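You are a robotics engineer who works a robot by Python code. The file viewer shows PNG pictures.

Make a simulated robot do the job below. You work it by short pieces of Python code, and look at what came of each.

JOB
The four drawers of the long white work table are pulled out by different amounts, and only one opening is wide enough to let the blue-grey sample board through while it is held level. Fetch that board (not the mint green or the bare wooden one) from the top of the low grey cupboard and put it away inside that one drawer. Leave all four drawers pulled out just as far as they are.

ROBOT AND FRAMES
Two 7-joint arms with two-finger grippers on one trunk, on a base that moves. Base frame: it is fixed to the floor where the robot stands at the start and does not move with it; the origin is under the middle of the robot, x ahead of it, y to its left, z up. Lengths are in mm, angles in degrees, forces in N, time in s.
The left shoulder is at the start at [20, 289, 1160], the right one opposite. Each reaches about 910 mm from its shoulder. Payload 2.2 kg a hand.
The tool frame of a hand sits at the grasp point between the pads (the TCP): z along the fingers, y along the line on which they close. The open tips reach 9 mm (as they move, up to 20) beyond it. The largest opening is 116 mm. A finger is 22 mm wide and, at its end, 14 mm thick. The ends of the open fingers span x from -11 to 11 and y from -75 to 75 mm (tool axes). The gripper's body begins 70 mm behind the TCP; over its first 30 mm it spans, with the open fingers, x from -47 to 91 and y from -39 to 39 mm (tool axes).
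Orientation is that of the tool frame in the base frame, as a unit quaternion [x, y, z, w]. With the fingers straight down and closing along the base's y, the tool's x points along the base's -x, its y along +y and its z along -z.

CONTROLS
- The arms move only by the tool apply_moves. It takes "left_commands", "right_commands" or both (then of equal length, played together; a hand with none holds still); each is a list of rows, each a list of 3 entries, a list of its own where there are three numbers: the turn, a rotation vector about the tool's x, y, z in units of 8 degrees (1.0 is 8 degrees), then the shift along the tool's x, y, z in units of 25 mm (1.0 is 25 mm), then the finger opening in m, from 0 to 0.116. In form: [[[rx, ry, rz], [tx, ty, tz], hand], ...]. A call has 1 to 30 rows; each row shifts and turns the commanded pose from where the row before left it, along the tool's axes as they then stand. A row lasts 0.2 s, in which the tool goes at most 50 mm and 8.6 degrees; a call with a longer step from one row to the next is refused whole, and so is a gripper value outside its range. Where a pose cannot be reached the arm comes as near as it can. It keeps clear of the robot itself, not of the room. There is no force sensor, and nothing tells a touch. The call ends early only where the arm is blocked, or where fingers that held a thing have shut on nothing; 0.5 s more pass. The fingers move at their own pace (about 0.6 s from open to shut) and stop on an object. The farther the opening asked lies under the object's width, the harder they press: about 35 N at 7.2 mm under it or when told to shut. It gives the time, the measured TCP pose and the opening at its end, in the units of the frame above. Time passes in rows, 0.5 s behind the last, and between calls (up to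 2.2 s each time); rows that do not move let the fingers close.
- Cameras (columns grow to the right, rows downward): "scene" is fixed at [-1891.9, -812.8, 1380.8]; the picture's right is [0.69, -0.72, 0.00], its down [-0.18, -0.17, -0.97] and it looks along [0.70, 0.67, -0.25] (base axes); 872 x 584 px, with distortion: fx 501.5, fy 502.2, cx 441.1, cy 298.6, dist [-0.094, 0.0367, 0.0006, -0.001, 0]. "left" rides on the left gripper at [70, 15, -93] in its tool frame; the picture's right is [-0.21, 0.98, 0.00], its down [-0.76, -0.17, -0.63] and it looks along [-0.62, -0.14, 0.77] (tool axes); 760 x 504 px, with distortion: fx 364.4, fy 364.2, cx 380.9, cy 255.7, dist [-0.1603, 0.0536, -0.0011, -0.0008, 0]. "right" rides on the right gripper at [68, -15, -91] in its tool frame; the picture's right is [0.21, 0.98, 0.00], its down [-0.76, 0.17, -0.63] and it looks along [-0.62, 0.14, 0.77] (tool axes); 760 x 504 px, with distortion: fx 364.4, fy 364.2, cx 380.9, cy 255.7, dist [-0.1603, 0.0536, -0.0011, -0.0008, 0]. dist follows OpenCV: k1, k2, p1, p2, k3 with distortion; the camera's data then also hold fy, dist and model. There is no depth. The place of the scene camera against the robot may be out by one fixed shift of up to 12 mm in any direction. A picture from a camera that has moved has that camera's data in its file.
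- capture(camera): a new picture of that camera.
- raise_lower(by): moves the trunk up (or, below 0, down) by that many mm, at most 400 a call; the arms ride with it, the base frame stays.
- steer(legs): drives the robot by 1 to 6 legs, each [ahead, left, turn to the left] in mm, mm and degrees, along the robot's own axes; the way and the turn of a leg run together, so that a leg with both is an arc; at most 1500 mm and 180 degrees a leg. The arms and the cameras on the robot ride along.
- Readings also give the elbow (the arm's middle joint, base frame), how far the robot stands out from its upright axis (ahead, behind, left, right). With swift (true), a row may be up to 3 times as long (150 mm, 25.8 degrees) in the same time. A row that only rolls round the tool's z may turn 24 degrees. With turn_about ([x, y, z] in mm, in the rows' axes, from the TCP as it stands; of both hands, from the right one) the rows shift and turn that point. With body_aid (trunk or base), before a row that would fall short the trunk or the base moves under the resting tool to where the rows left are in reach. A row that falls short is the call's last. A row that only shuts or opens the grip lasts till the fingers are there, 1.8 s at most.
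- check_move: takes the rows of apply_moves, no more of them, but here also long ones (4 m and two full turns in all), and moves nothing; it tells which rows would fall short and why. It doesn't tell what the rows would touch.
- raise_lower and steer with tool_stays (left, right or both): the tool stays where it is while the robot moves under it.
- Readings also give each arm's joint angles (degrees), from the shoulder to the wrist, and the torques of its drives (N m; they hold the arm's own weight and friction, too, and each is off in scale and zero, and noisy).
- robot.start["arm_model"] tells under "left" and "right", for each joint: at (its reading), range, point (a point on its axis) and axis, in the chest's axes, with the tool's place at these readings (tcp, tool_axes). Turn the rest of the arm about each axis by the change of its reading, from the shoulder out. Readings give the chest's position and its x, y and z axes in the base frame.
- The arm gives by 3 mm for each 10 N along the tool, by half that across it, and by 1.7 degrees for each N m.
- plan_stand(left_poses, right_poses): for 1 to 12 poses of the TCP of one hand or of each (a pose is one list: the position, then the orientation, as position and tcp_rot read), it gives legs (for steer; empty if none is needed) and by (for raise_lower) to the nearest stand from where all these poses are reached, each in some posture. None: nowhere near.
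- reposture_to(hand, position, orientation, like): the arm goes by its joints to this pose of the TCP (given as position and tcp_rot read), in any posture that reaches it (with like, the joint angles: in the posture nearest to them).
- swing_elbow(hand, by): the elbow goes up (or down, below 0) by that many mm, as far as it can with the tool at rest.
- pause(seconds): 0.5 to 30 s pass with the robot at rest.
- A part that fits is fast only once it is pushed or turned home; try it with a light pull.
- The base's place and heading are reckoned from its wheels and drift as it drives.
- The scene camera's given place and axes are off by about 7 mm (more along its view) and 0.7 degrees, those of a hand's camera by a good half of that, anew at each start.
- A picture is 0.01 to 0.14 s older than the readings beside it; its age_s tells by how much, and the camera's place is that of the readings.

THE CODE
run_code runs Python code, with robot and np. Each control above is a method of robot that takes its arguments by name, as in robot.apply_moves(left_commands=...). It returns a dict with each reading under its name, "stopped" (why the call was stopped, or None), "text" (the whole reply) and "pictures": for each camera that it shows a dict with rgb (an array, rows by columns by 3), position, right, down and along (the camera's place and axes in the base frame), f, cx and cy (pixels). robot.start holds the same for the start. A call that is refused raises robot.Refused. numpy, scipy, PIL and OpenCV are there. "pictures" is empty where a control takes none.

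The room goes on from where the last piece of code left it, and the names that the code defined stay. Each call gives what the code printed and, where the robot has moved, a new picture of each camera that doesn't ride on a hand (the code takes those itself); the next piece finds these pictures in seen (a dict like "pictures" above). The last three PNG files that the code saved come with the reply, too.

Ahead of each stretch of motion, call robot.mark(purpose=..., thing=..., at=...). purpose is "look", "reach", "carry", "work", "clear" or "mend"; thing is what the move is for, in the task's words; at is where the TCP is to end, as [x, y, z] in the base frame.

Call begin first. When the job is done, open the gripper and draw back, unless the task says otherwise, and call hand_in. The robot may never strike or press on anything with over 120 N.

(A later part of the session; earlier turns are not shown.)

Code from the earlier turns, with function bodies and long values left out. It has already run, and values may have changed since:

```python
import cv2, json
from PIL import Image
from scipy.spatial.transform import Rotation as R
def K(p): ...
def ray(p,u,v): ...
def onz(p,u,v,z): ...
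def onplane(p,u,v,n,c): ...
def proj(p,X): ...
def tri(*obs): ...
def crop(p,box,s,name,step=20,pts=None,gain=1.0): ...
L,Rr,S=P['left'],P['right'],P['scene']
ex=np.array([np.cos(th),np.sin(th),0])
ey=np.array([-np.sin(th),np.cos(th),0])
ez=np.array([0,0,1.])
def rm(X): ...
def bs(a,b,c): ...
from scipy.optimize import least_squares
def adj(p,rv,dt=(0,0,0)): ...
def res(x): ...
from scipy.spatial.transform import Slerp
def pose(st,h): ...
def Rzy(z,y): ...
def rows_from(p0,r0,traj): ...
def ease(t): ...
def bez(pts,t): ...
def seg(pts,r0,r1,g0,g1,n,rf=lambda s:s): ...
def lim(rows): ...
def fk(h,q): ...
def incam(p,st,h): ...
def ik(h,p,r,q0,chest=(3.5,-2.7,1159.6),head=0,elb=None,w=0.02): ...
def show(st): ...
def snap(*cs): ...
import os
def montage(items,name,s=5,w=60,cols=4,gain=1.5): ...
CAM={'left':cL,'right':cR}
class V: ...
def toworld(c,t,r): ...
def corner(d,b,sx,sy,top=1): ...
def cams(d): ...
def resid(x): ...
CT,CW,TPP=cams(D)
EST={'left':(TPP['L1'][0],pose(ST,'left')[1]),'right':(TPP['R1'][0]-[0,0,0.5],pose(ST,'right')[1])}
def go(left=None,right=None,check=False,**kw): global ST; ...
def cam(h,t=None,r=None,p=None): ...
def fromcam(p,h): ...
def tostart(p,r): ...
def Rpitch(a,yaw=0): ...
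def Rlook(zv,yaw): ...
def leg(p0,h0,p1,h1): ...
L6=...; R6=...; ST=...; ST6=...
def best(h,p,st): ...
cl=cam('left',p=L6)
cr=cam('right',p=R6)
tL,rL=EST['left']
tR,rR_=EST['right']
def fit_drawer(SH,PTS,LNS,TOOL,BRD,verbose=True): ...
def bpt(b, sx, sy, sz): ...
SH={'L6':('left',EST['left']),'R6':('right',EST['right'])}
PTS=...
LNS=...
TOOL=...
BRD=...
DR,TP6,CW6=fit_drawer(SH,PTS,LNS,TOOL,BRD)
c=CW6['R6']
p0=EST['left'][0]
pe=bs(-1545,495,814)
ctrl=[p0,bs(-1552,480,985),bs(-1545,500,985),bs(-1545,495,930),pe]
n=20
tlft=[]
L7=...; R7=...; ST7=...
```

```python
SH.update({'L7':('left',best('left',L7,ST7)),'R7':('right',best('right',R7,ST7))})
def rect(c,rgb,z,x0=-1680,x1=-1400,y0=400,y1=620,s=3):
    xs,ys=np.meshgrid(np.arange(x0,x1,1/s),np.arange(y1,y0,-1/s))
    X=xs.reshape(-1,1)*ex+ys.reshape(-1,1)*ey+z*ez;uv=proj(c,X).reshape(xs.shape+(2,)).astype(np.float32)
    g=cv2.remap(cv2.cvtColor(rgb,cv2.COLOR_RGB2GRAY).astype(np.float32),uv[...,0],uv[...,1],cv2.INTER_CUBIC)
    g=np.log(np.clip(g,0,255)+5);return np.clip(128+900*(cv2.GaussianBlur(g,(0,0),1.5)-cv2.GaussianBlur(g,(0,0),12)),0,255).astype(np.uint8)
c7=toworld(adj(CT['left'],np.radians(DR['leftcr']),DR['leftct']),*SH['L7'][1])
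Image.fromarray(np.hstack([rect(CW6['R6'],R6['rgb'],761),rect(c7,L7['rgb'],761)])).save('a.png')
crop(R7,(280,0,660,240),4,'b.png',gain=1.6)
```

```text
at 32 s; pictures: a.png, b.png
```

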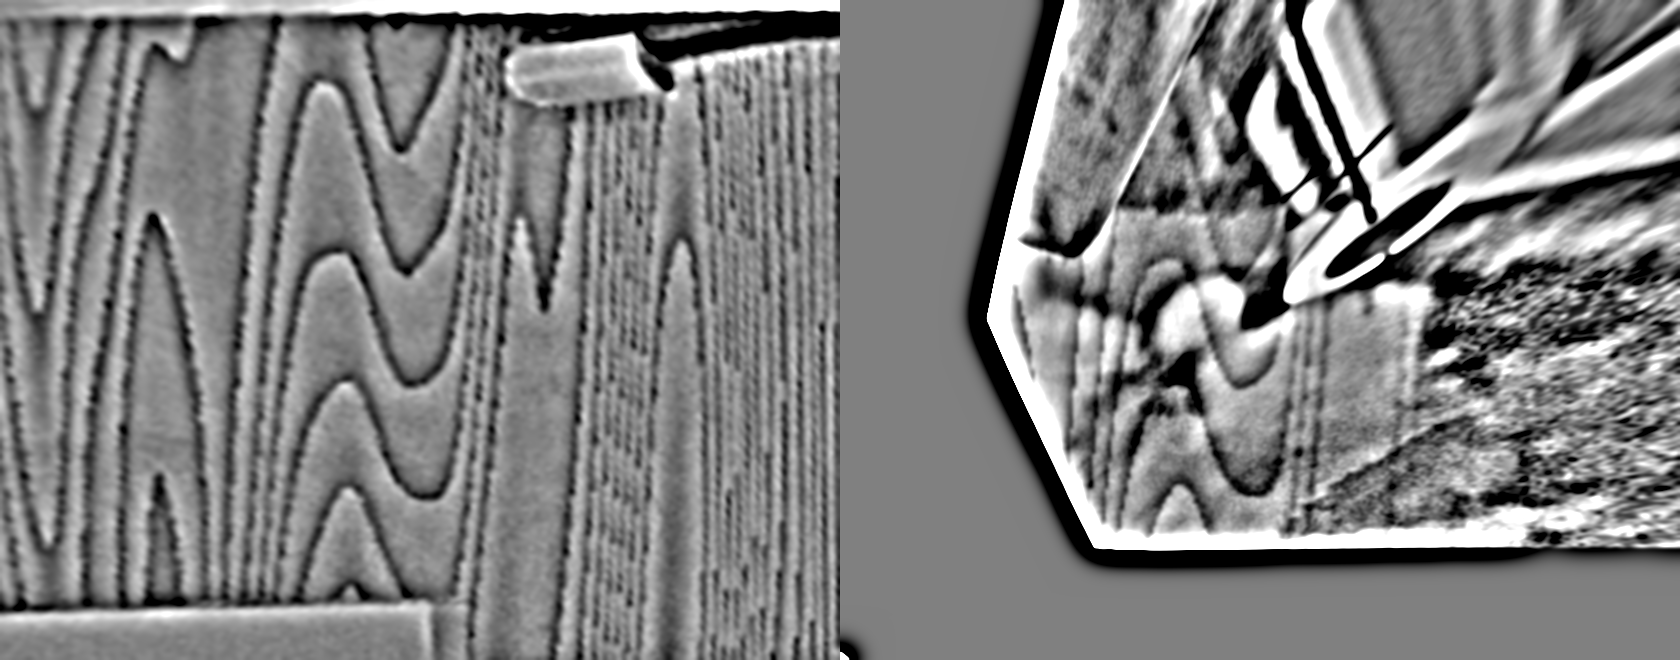

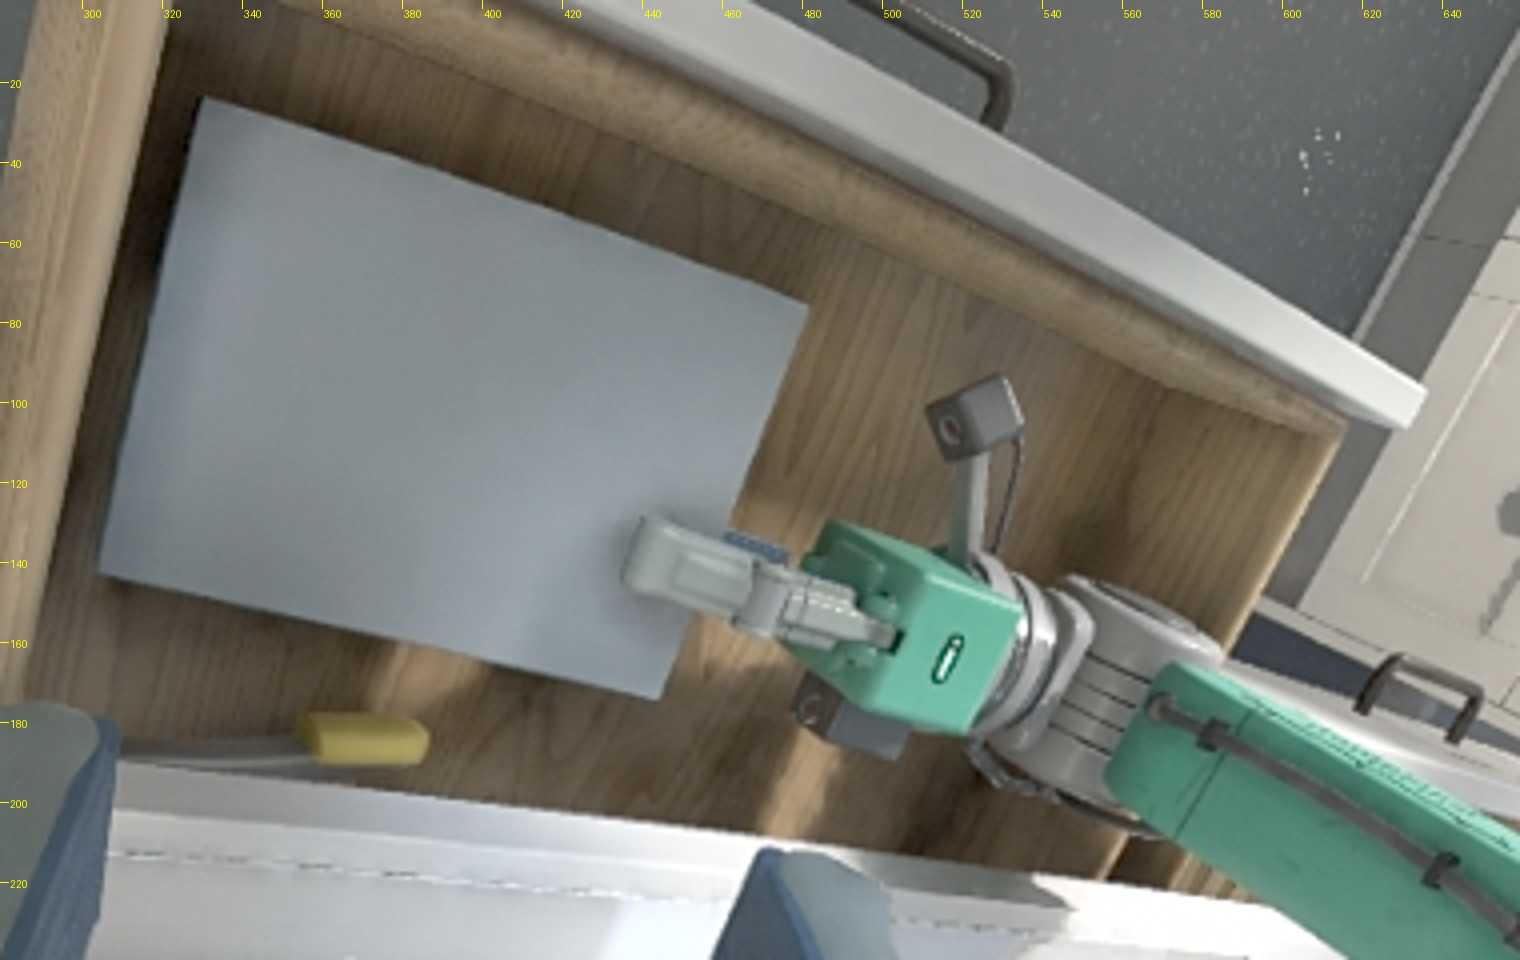

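```python
Z0=760.
PIV=np.array([23.5,-69.7])
def fing(g):
    a=np.radians(np.interp(g,[11,59,114.5],[0,15.7,37.6]));M=np.array([[np.cos(a),np.sin(a)],[-np.sin(a),np.cos(a)]])
    return {k:M@(np.array(p)-PIV)+PIV for k,p in dict(tip=(5.7,16.5),out=(18,20),kn=(29.4,-21.2),pad=(13.3,-10)).items()}
EST['left']=(0.5*(SH['L7'][1][0]+EST['left'][0]),EST['left'][1])
t0,r0=EST['left'];tip0=rm(t0+r0.apply([0,*fing(11)['tip']]));print(tip0)
plan=[(10.5,44.5,11,0),(11.5,40.5,11,0),(13.5,35,11,0),(16,30,17,0),(20,25,23,-.3),(25,21,29,-1),(30,17.5,35,-2),(35,15.5,41,-4),(39.5,14.3,47,-7),(43,13.5,52,-11),(45,13,52,-16),(46,12.7,52,-22),(46.5,12.6,52,-28),(47,12.6,52,-34),(47,12.6,52,-40),(47,13.5,52,-45),(47,15,52,-48)]
tlft=[]
for a,h,g,dx in plan:
    r=Rpitch(a);F=fing(g);p=bs(tip0[0]+dx,495,Z0+h)-r.apply([0,*F['tip']])
    W_=lambda yz:rm(p+r.apply([0,*yz]))-[0,0,Z0]
    print(a,g,'tcp',rm(p),'clear tip %.1f knuckle %.1f body %.1f'%(W_(F['out'])[2],W_(F['kn'])[2]-8.5,W_((39,-70))[2]),'pad',W_(F['pad'])[[0,2]],'upper',W_(F['tip']*[-1,1])[[0,2]])
    tlft.append((p,r,0 if g==11 else g))
robot.mark(purpose='carry',thing='blue-grey sample board',at=tlft[-1][0].round().tolist())
go(tlft,check=True)
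```

```text
[-1529.8   494.9   805.9]
10.5 11 tcp [-1544.9   495.    813.1] clear tip 31.8 knuckle 19.6 body 27.5 pad [-1557.2    41.9] upper [-1527.7    55.7]
11.5 11 tcp [-1544.8   495.    809.4] clear tip 27.7 knuckle 16.3 body 25.1 pad [-1557.2    38.3] upper [-1527.5    51.7]
13.5 11 tcp [-1544.5   495.    804.4] clear tip 22.2 knuckle 12.3 body 22.8 pad [-1557.3    33.8] upper [-1527.1    46.1]
16 17 tcp [-1543.8   495.    803. ] clear tip 17.2 knuckle 10.6 body 24.8 pad [-1557.3    30.9] upper [-1525.     46.7]
20 23 tcp [-1542.5   495.    801.9] clear tip 12.3 knuckle 10.1 body 29.2 pad [-1557.4    28.8] upper [-1522.1    46.9]
25 29 tcp [-1540.8   495.    801.8] clear tip 8.6 knuckle 11.5 body 36.1 pad [-1557.4    28.1] upper [-1518.4    47.5]
30 35 tcp [-1538.6   495.    801.8] clear tip 5.6 knuckle 13.4 body 43.1 pad [-1557.3    27.8] upper [-1514.1    48.1]
35 41 tcp [-1536.9   495.    802.9] clear tip 4.3 knuckle 16.8 body 51.1 pad [-1557.9    28.8] upper [-1510.1    49.3]
39.5 47 tcp [-1535.8   495.    804.2] clear tip 3.9 knuckle 20.4 body 58.6 pad [-1559.3    30.2] upper [-1506.6    50.8]
43 52 tcp [-1536.3   495.    805.1] clear tip 3.8 knuckle 23.3 body 64.3 pad [-1561.7    31.4] upper [-1505.     51.8]
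45 52 tcp [-1540.2   495.    804.4] clear tip 3.6 knuckle 24.2 body 66.4 pad [-1566.1    31.6] upper [-1508.7    50. ]
46 52 tcp [-1545.6   495.    804. ] clear tip 3.4 knuckle 24.6 body 67.3 pad [-1571.8    31.6] upper [-1514.1    49.1]
46.5 52 tcp [-1551.3   495.    803.9] clear tip 3.4 knuckle 24.8 body 67.8 pad [-1577.6    31.7] upper [-1519.8    48.6]
47 52 tcp [-1557.1   495.    803.8] clear tip 3.5 knuckle 25.2 body 68.4 pad [-1583.4    31.9] upper [-1525.5    48.3]
47 52 tcp [-1563.1   495.    803.8] clear tip 3.5 knuckle 25.2 body 68.4 pad [-1589.4    31.9] upper [-1531.5    48.3]
47 52 tcp [-1568.1   495.    804.7] clear tip 4.4 knuckle 26.1 body 69.3 pad [-1594.4    32.8] upper [-1536.5    49.2]
47 52 tcp [-1571.1   495.    806.2] clear tip 5.9 knuckle 27.6 body 70.8 pad [-1597.4    34.3] upper [-1539.5    50.7]
left max step [5. 6.]
every row is in reach
at 32 s; pictures: scene
```

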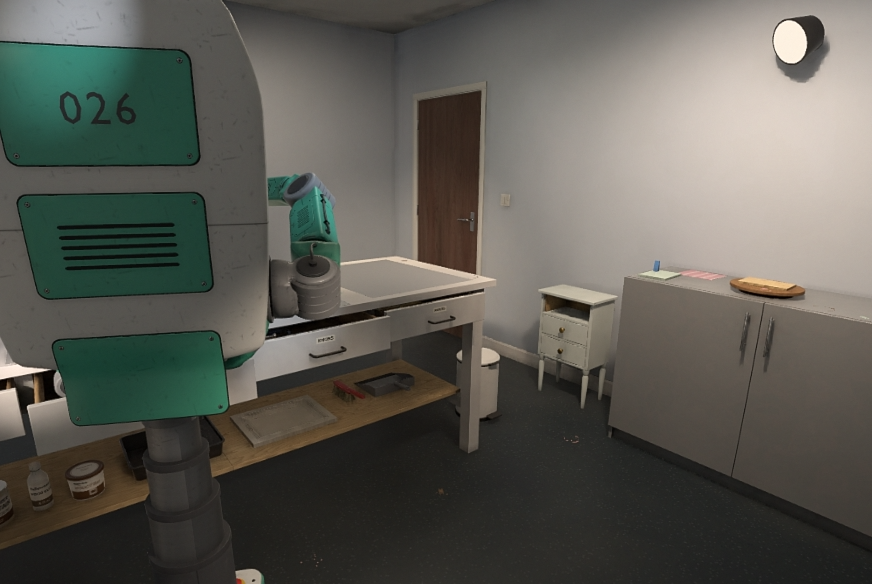

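```python
if go(tlft):
    L8,R8=snap('left','right');ST8=ST;print(rm(fromcam(L8,'left')),rm(fromcam(R8,'right')))
```

```text
left max step [5. 6.]
every row is in reach
t 35.3 stopped None base [-1590.3, 153.0, 59.0] chest [-1588.3, 158.9, 1159.5] out [710.0, 305.0, 383.0, 374.0]
left room [-1570.3   493.4   809. ] z [0.684, 0.0, -0.73] y [-0.73, 0.001, -0.684] grip 50.7 q [115.7, -4.6, -8.6, 111.2, -72.0, 50.6, 100.6] elbow [-1688.8   411.4  1290.5] tq [29.62, 1.0, -0.22, -0.79, 0.19, 0.87, -0.01]
right room [-1292.6   479.6  1129.5] z [-0.363, -0.16, -0.918] y [-0.92, -0.091, 0.38] grip 58.4 q [118.6, 4.2, 53.9, 48.5, -24.6, -92.8, 2.1] elbow [-1189.7   172.1  1317.2] tq [24.08, 2.39, 7.19, -5.82, 0.72, -0.05, -0.07]
[-1570.6   494.3   808.5] [-1293.2   479.   1128. ]
at 35 s; pictures: scene, left.png, right.png
```

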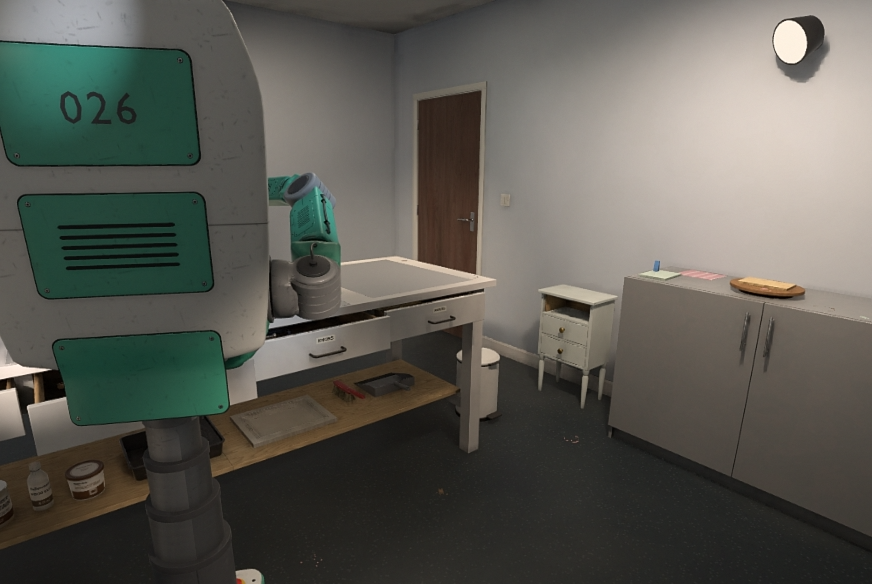

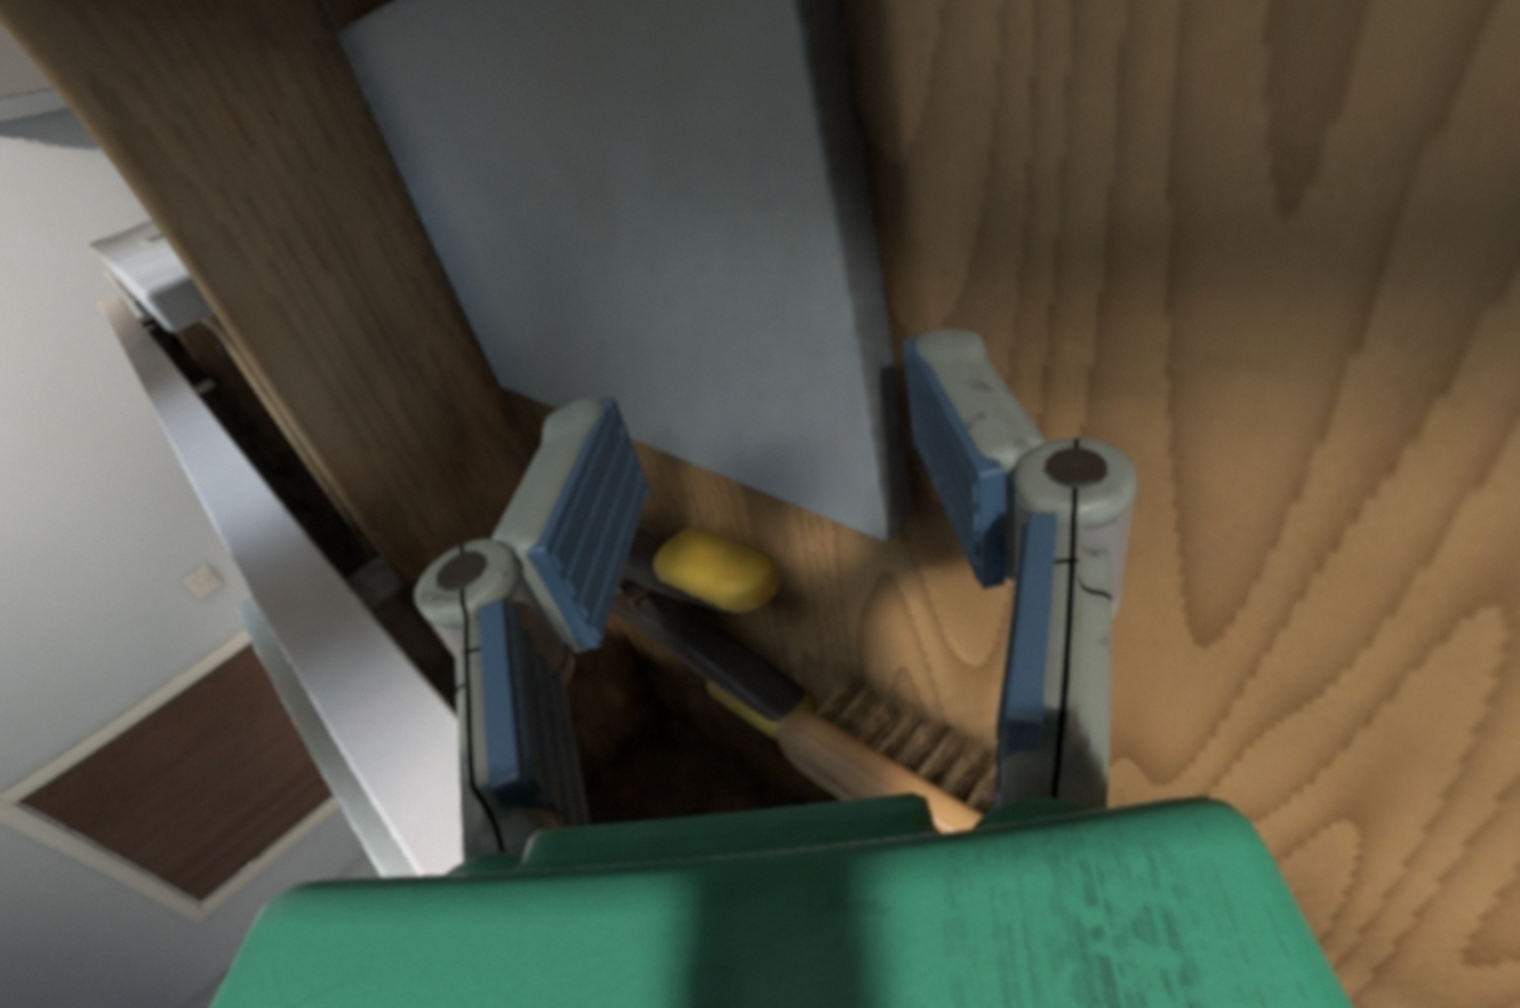

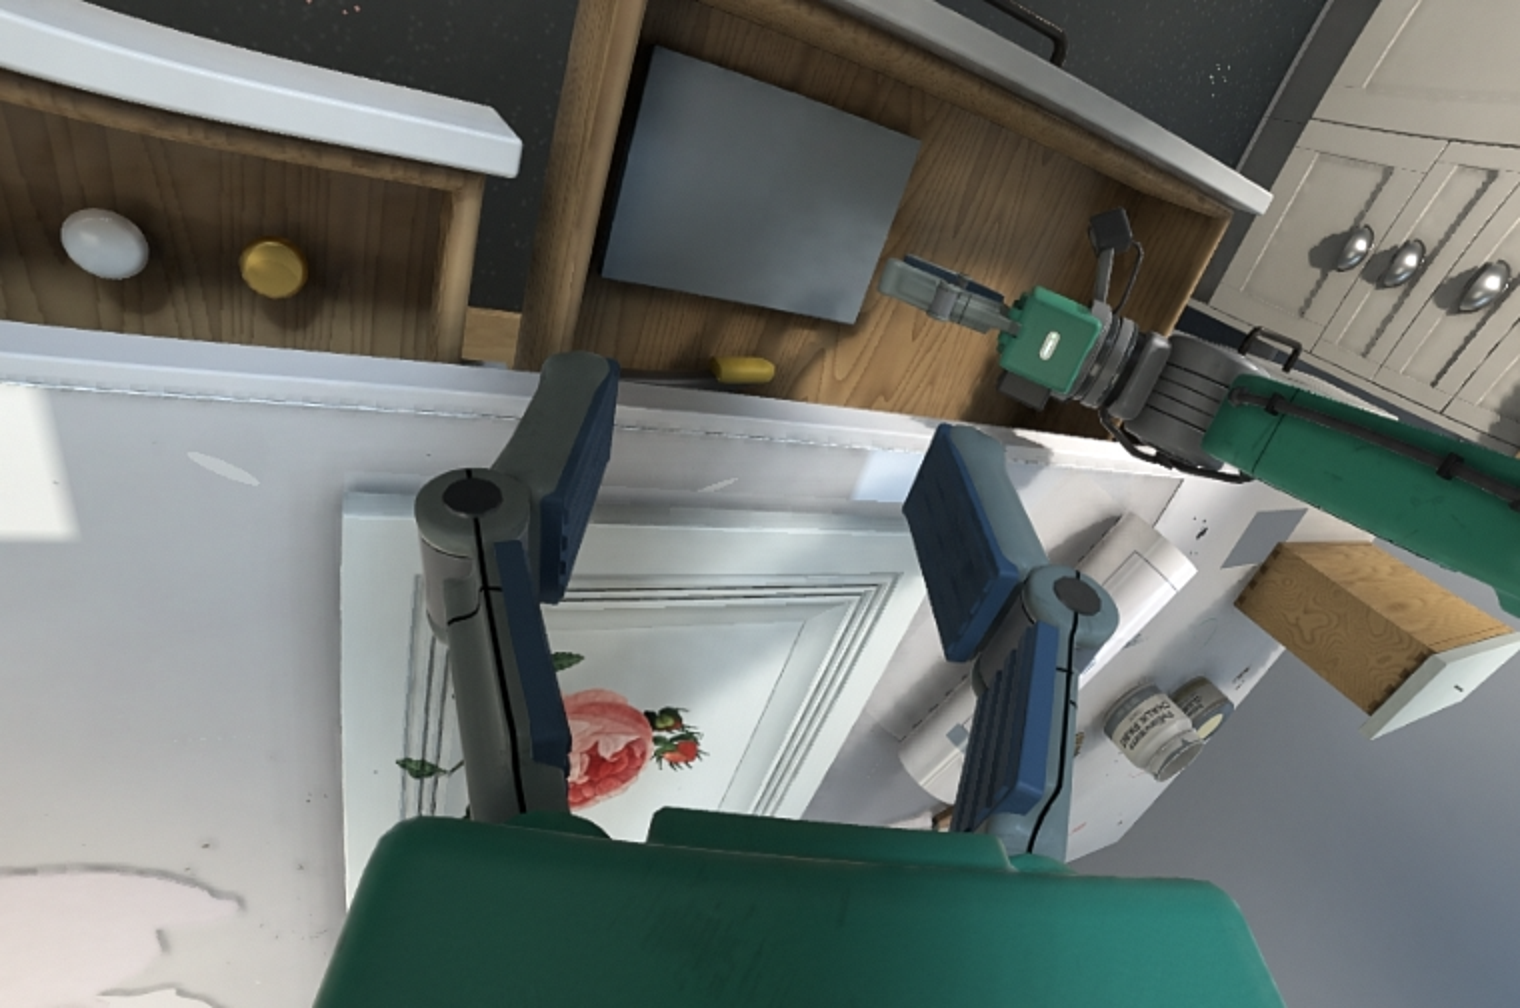

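```python
EST['left']=best('left',L8,ST8)
pe=bs(-1580,485,1030)
tlft=seg([EST['left'][0],bs(-1580,497,930),pe],EST['left'][1],Rpitch(47),52,52,11)
tlft=[(p,r,52 if p[2]<870 else 110) for p,r,g in tlft]
robot.mark(purpose='clear',thing='blue-grey sample board',at=pe.round().tolist())
if go(tlft):
    L9,R9,S9=snap('left','right','scene');ST9=ST
    c=toworld(adj(CT['right'],np.radians(DR['rightcr']),DR['rightct']),*TP6['R6'])
    print('board corners',[rm(onz(c,*q,772)) for q in [(327.5,22.5),(460.5,70.5),(426.5,162),(300.5,138)]])
    os.remove('scene.png')
    # drawer fronts: start against now in the fixed camera
    g0=cv2.cvtColor(S['rgb'],cv2.COLOR_RGB2GRAY).astype(np.float32);g1=cv2.cvtColor(S9['rgb'],cv2.COLOR_RGB2GRAY).astype(np.float32)
    for nm,(x0,y0,x1,y1) in dict(d1=(6,420,30,444),d2a=(30,438,60,462),d2b=(240,385,266,408),d3=(300,330,355,362),d4=(420,300,460,328)).items():
        m=cv2.matchTemplate(g1[y0-5:y1+5,x0-5:x1+5],g0[y0:y1,x0:x1],cv2.TM_CCOEFF_NORMED);j,i=np.unravel_index(m.argmax(),m.shape);print(nm,'shift px',i-5,j-5,round(float(m.max()),3))
```

```text
left max step [ 0.  30.1]
every row is in reach
t 38.1 stopped None base [-1590.4, 153.0, 59.0] chest [-1587.8, 158.3, 1158.1] out [710.0, 305.0, 382.0, 374.0]
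left room [-1579.4   485.   1027.2] z [0.682, 0.0, -0.731] y [-0.731, 0.005, -0.682] grip 108.6 q [149.4, -9.8, -12.6, 122.8, -94.6, 54.4, 129.3] elbow [-1711.6   280.4  1453.8] tq [23.24, 2.48, -0.82, -2.97, 0.59, 0.73, -0.16]
right room [-1293.2   479.4  1129.2] z [-0.363, -0.16, -0.918] y [-0.92, -0.091, 0.38] grip 58.4 q [118.5, 4.1, 53.9, 48.2, -24.6, -92.9, 2.1] elbow [-1187.6   169.2  1316.5] tq [24.13, 2.87, 7.24, -5.38, 0.73, -0.04, -0.05]
board corners [array([-1361.5,   407.5,   772. ]), array([-1557.7,   406.1,   772. ]), array([-1558.8,   543.5,   772. ]), array([-1362.2,   544.2,   772. ])]
d1 shift px 0 0 0.999
d2a shift px 0 0 0.992
d2b shift px 0 0 0.997
d3 shift px 0 0 0.998
d4 shift px 0 0 0.996
at 38 s; pictures: scene, left.png, right.png
```

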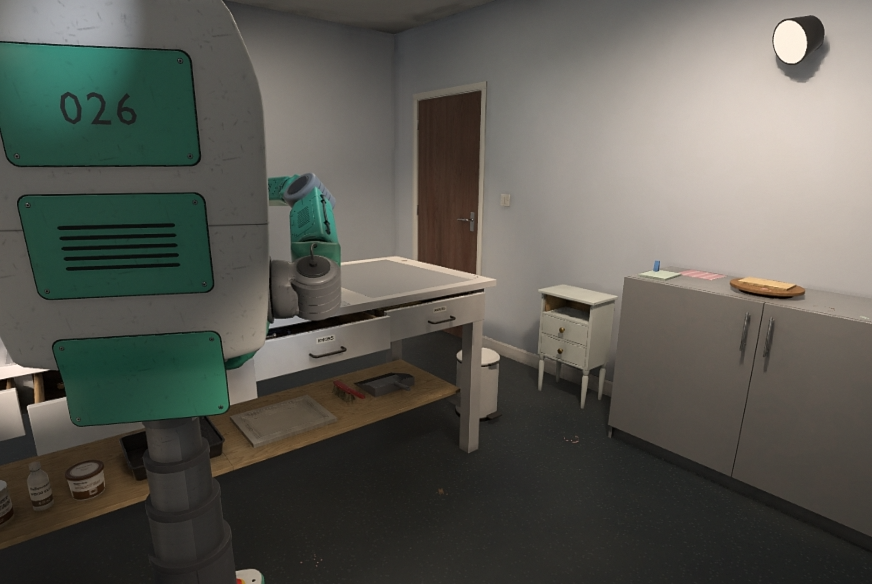

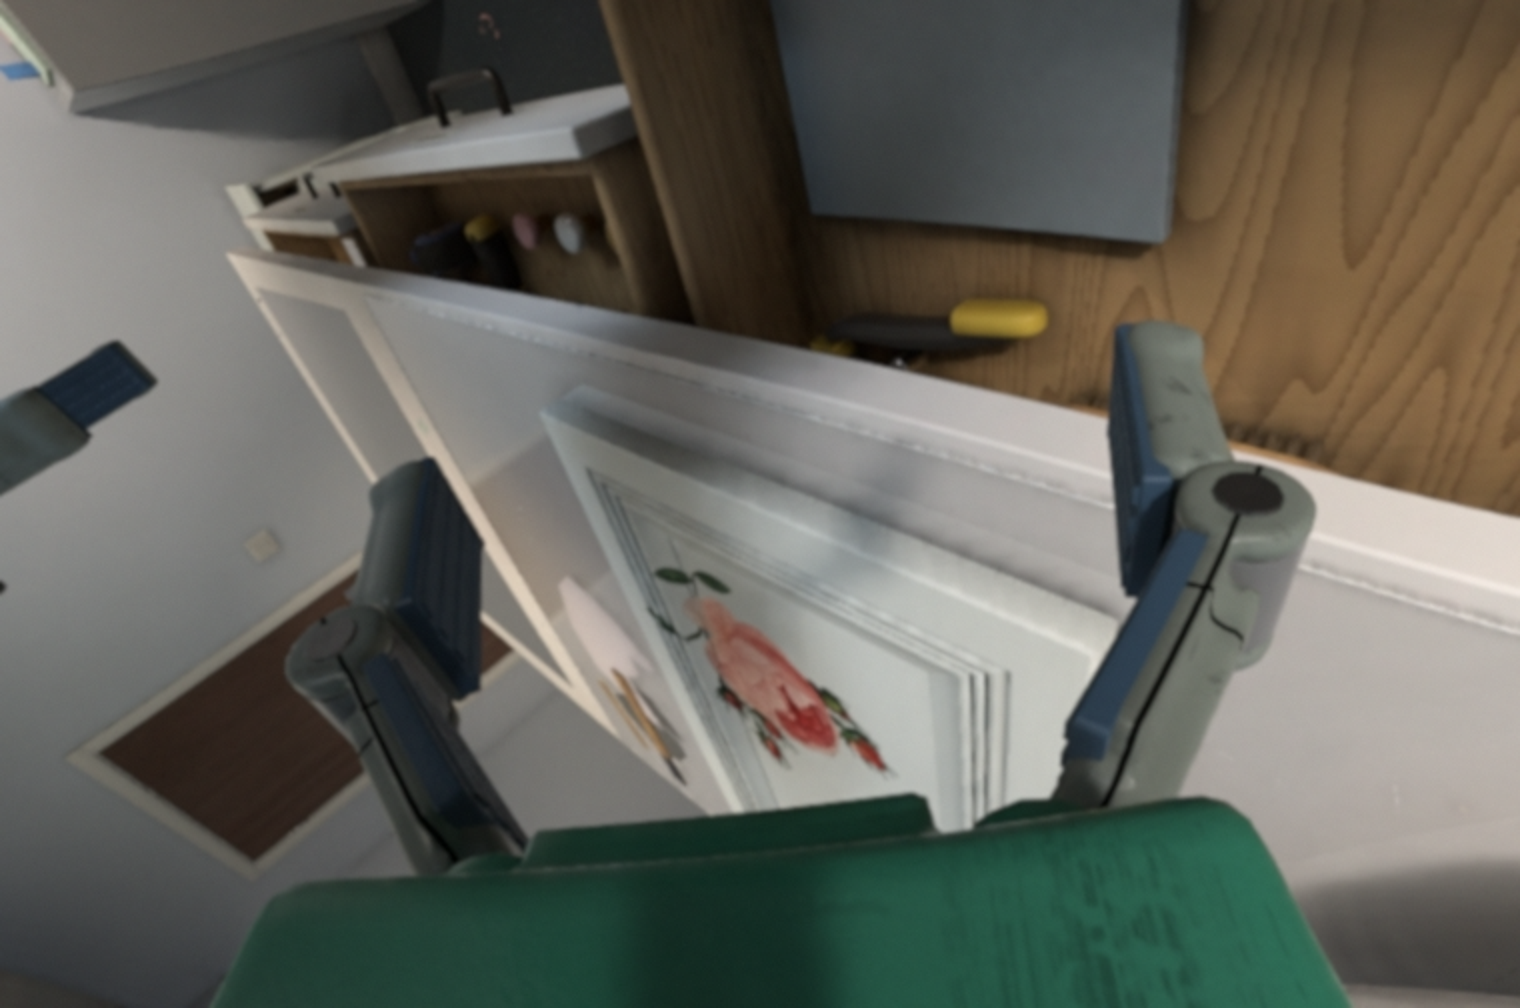

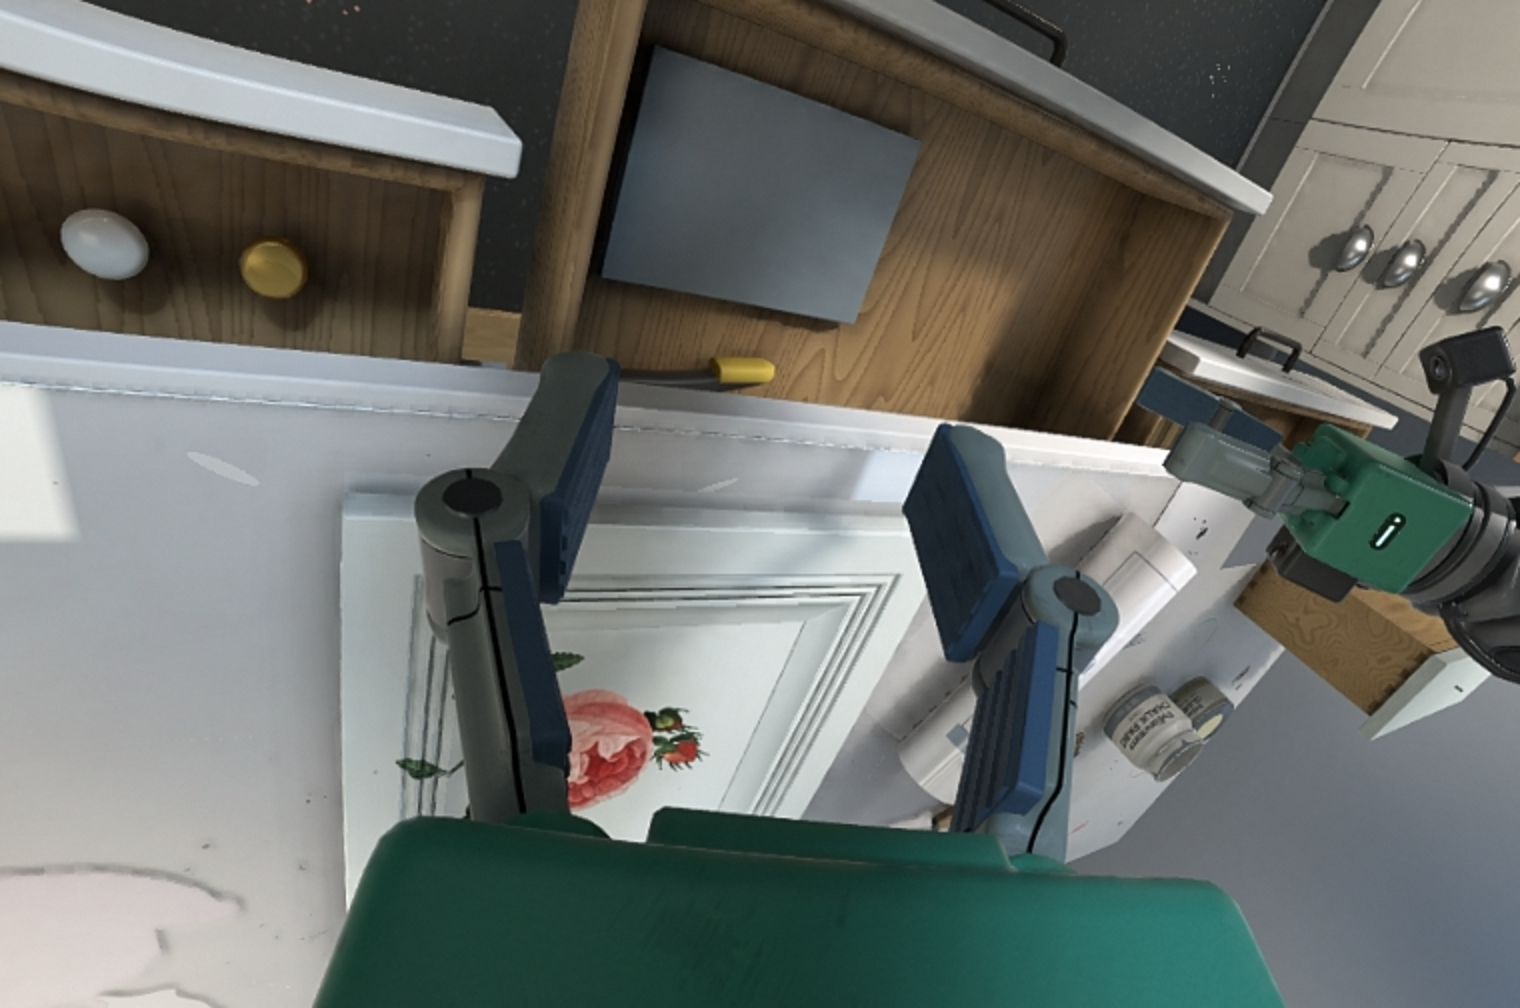

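Request:
hand_in()

```text
Handed in.
```

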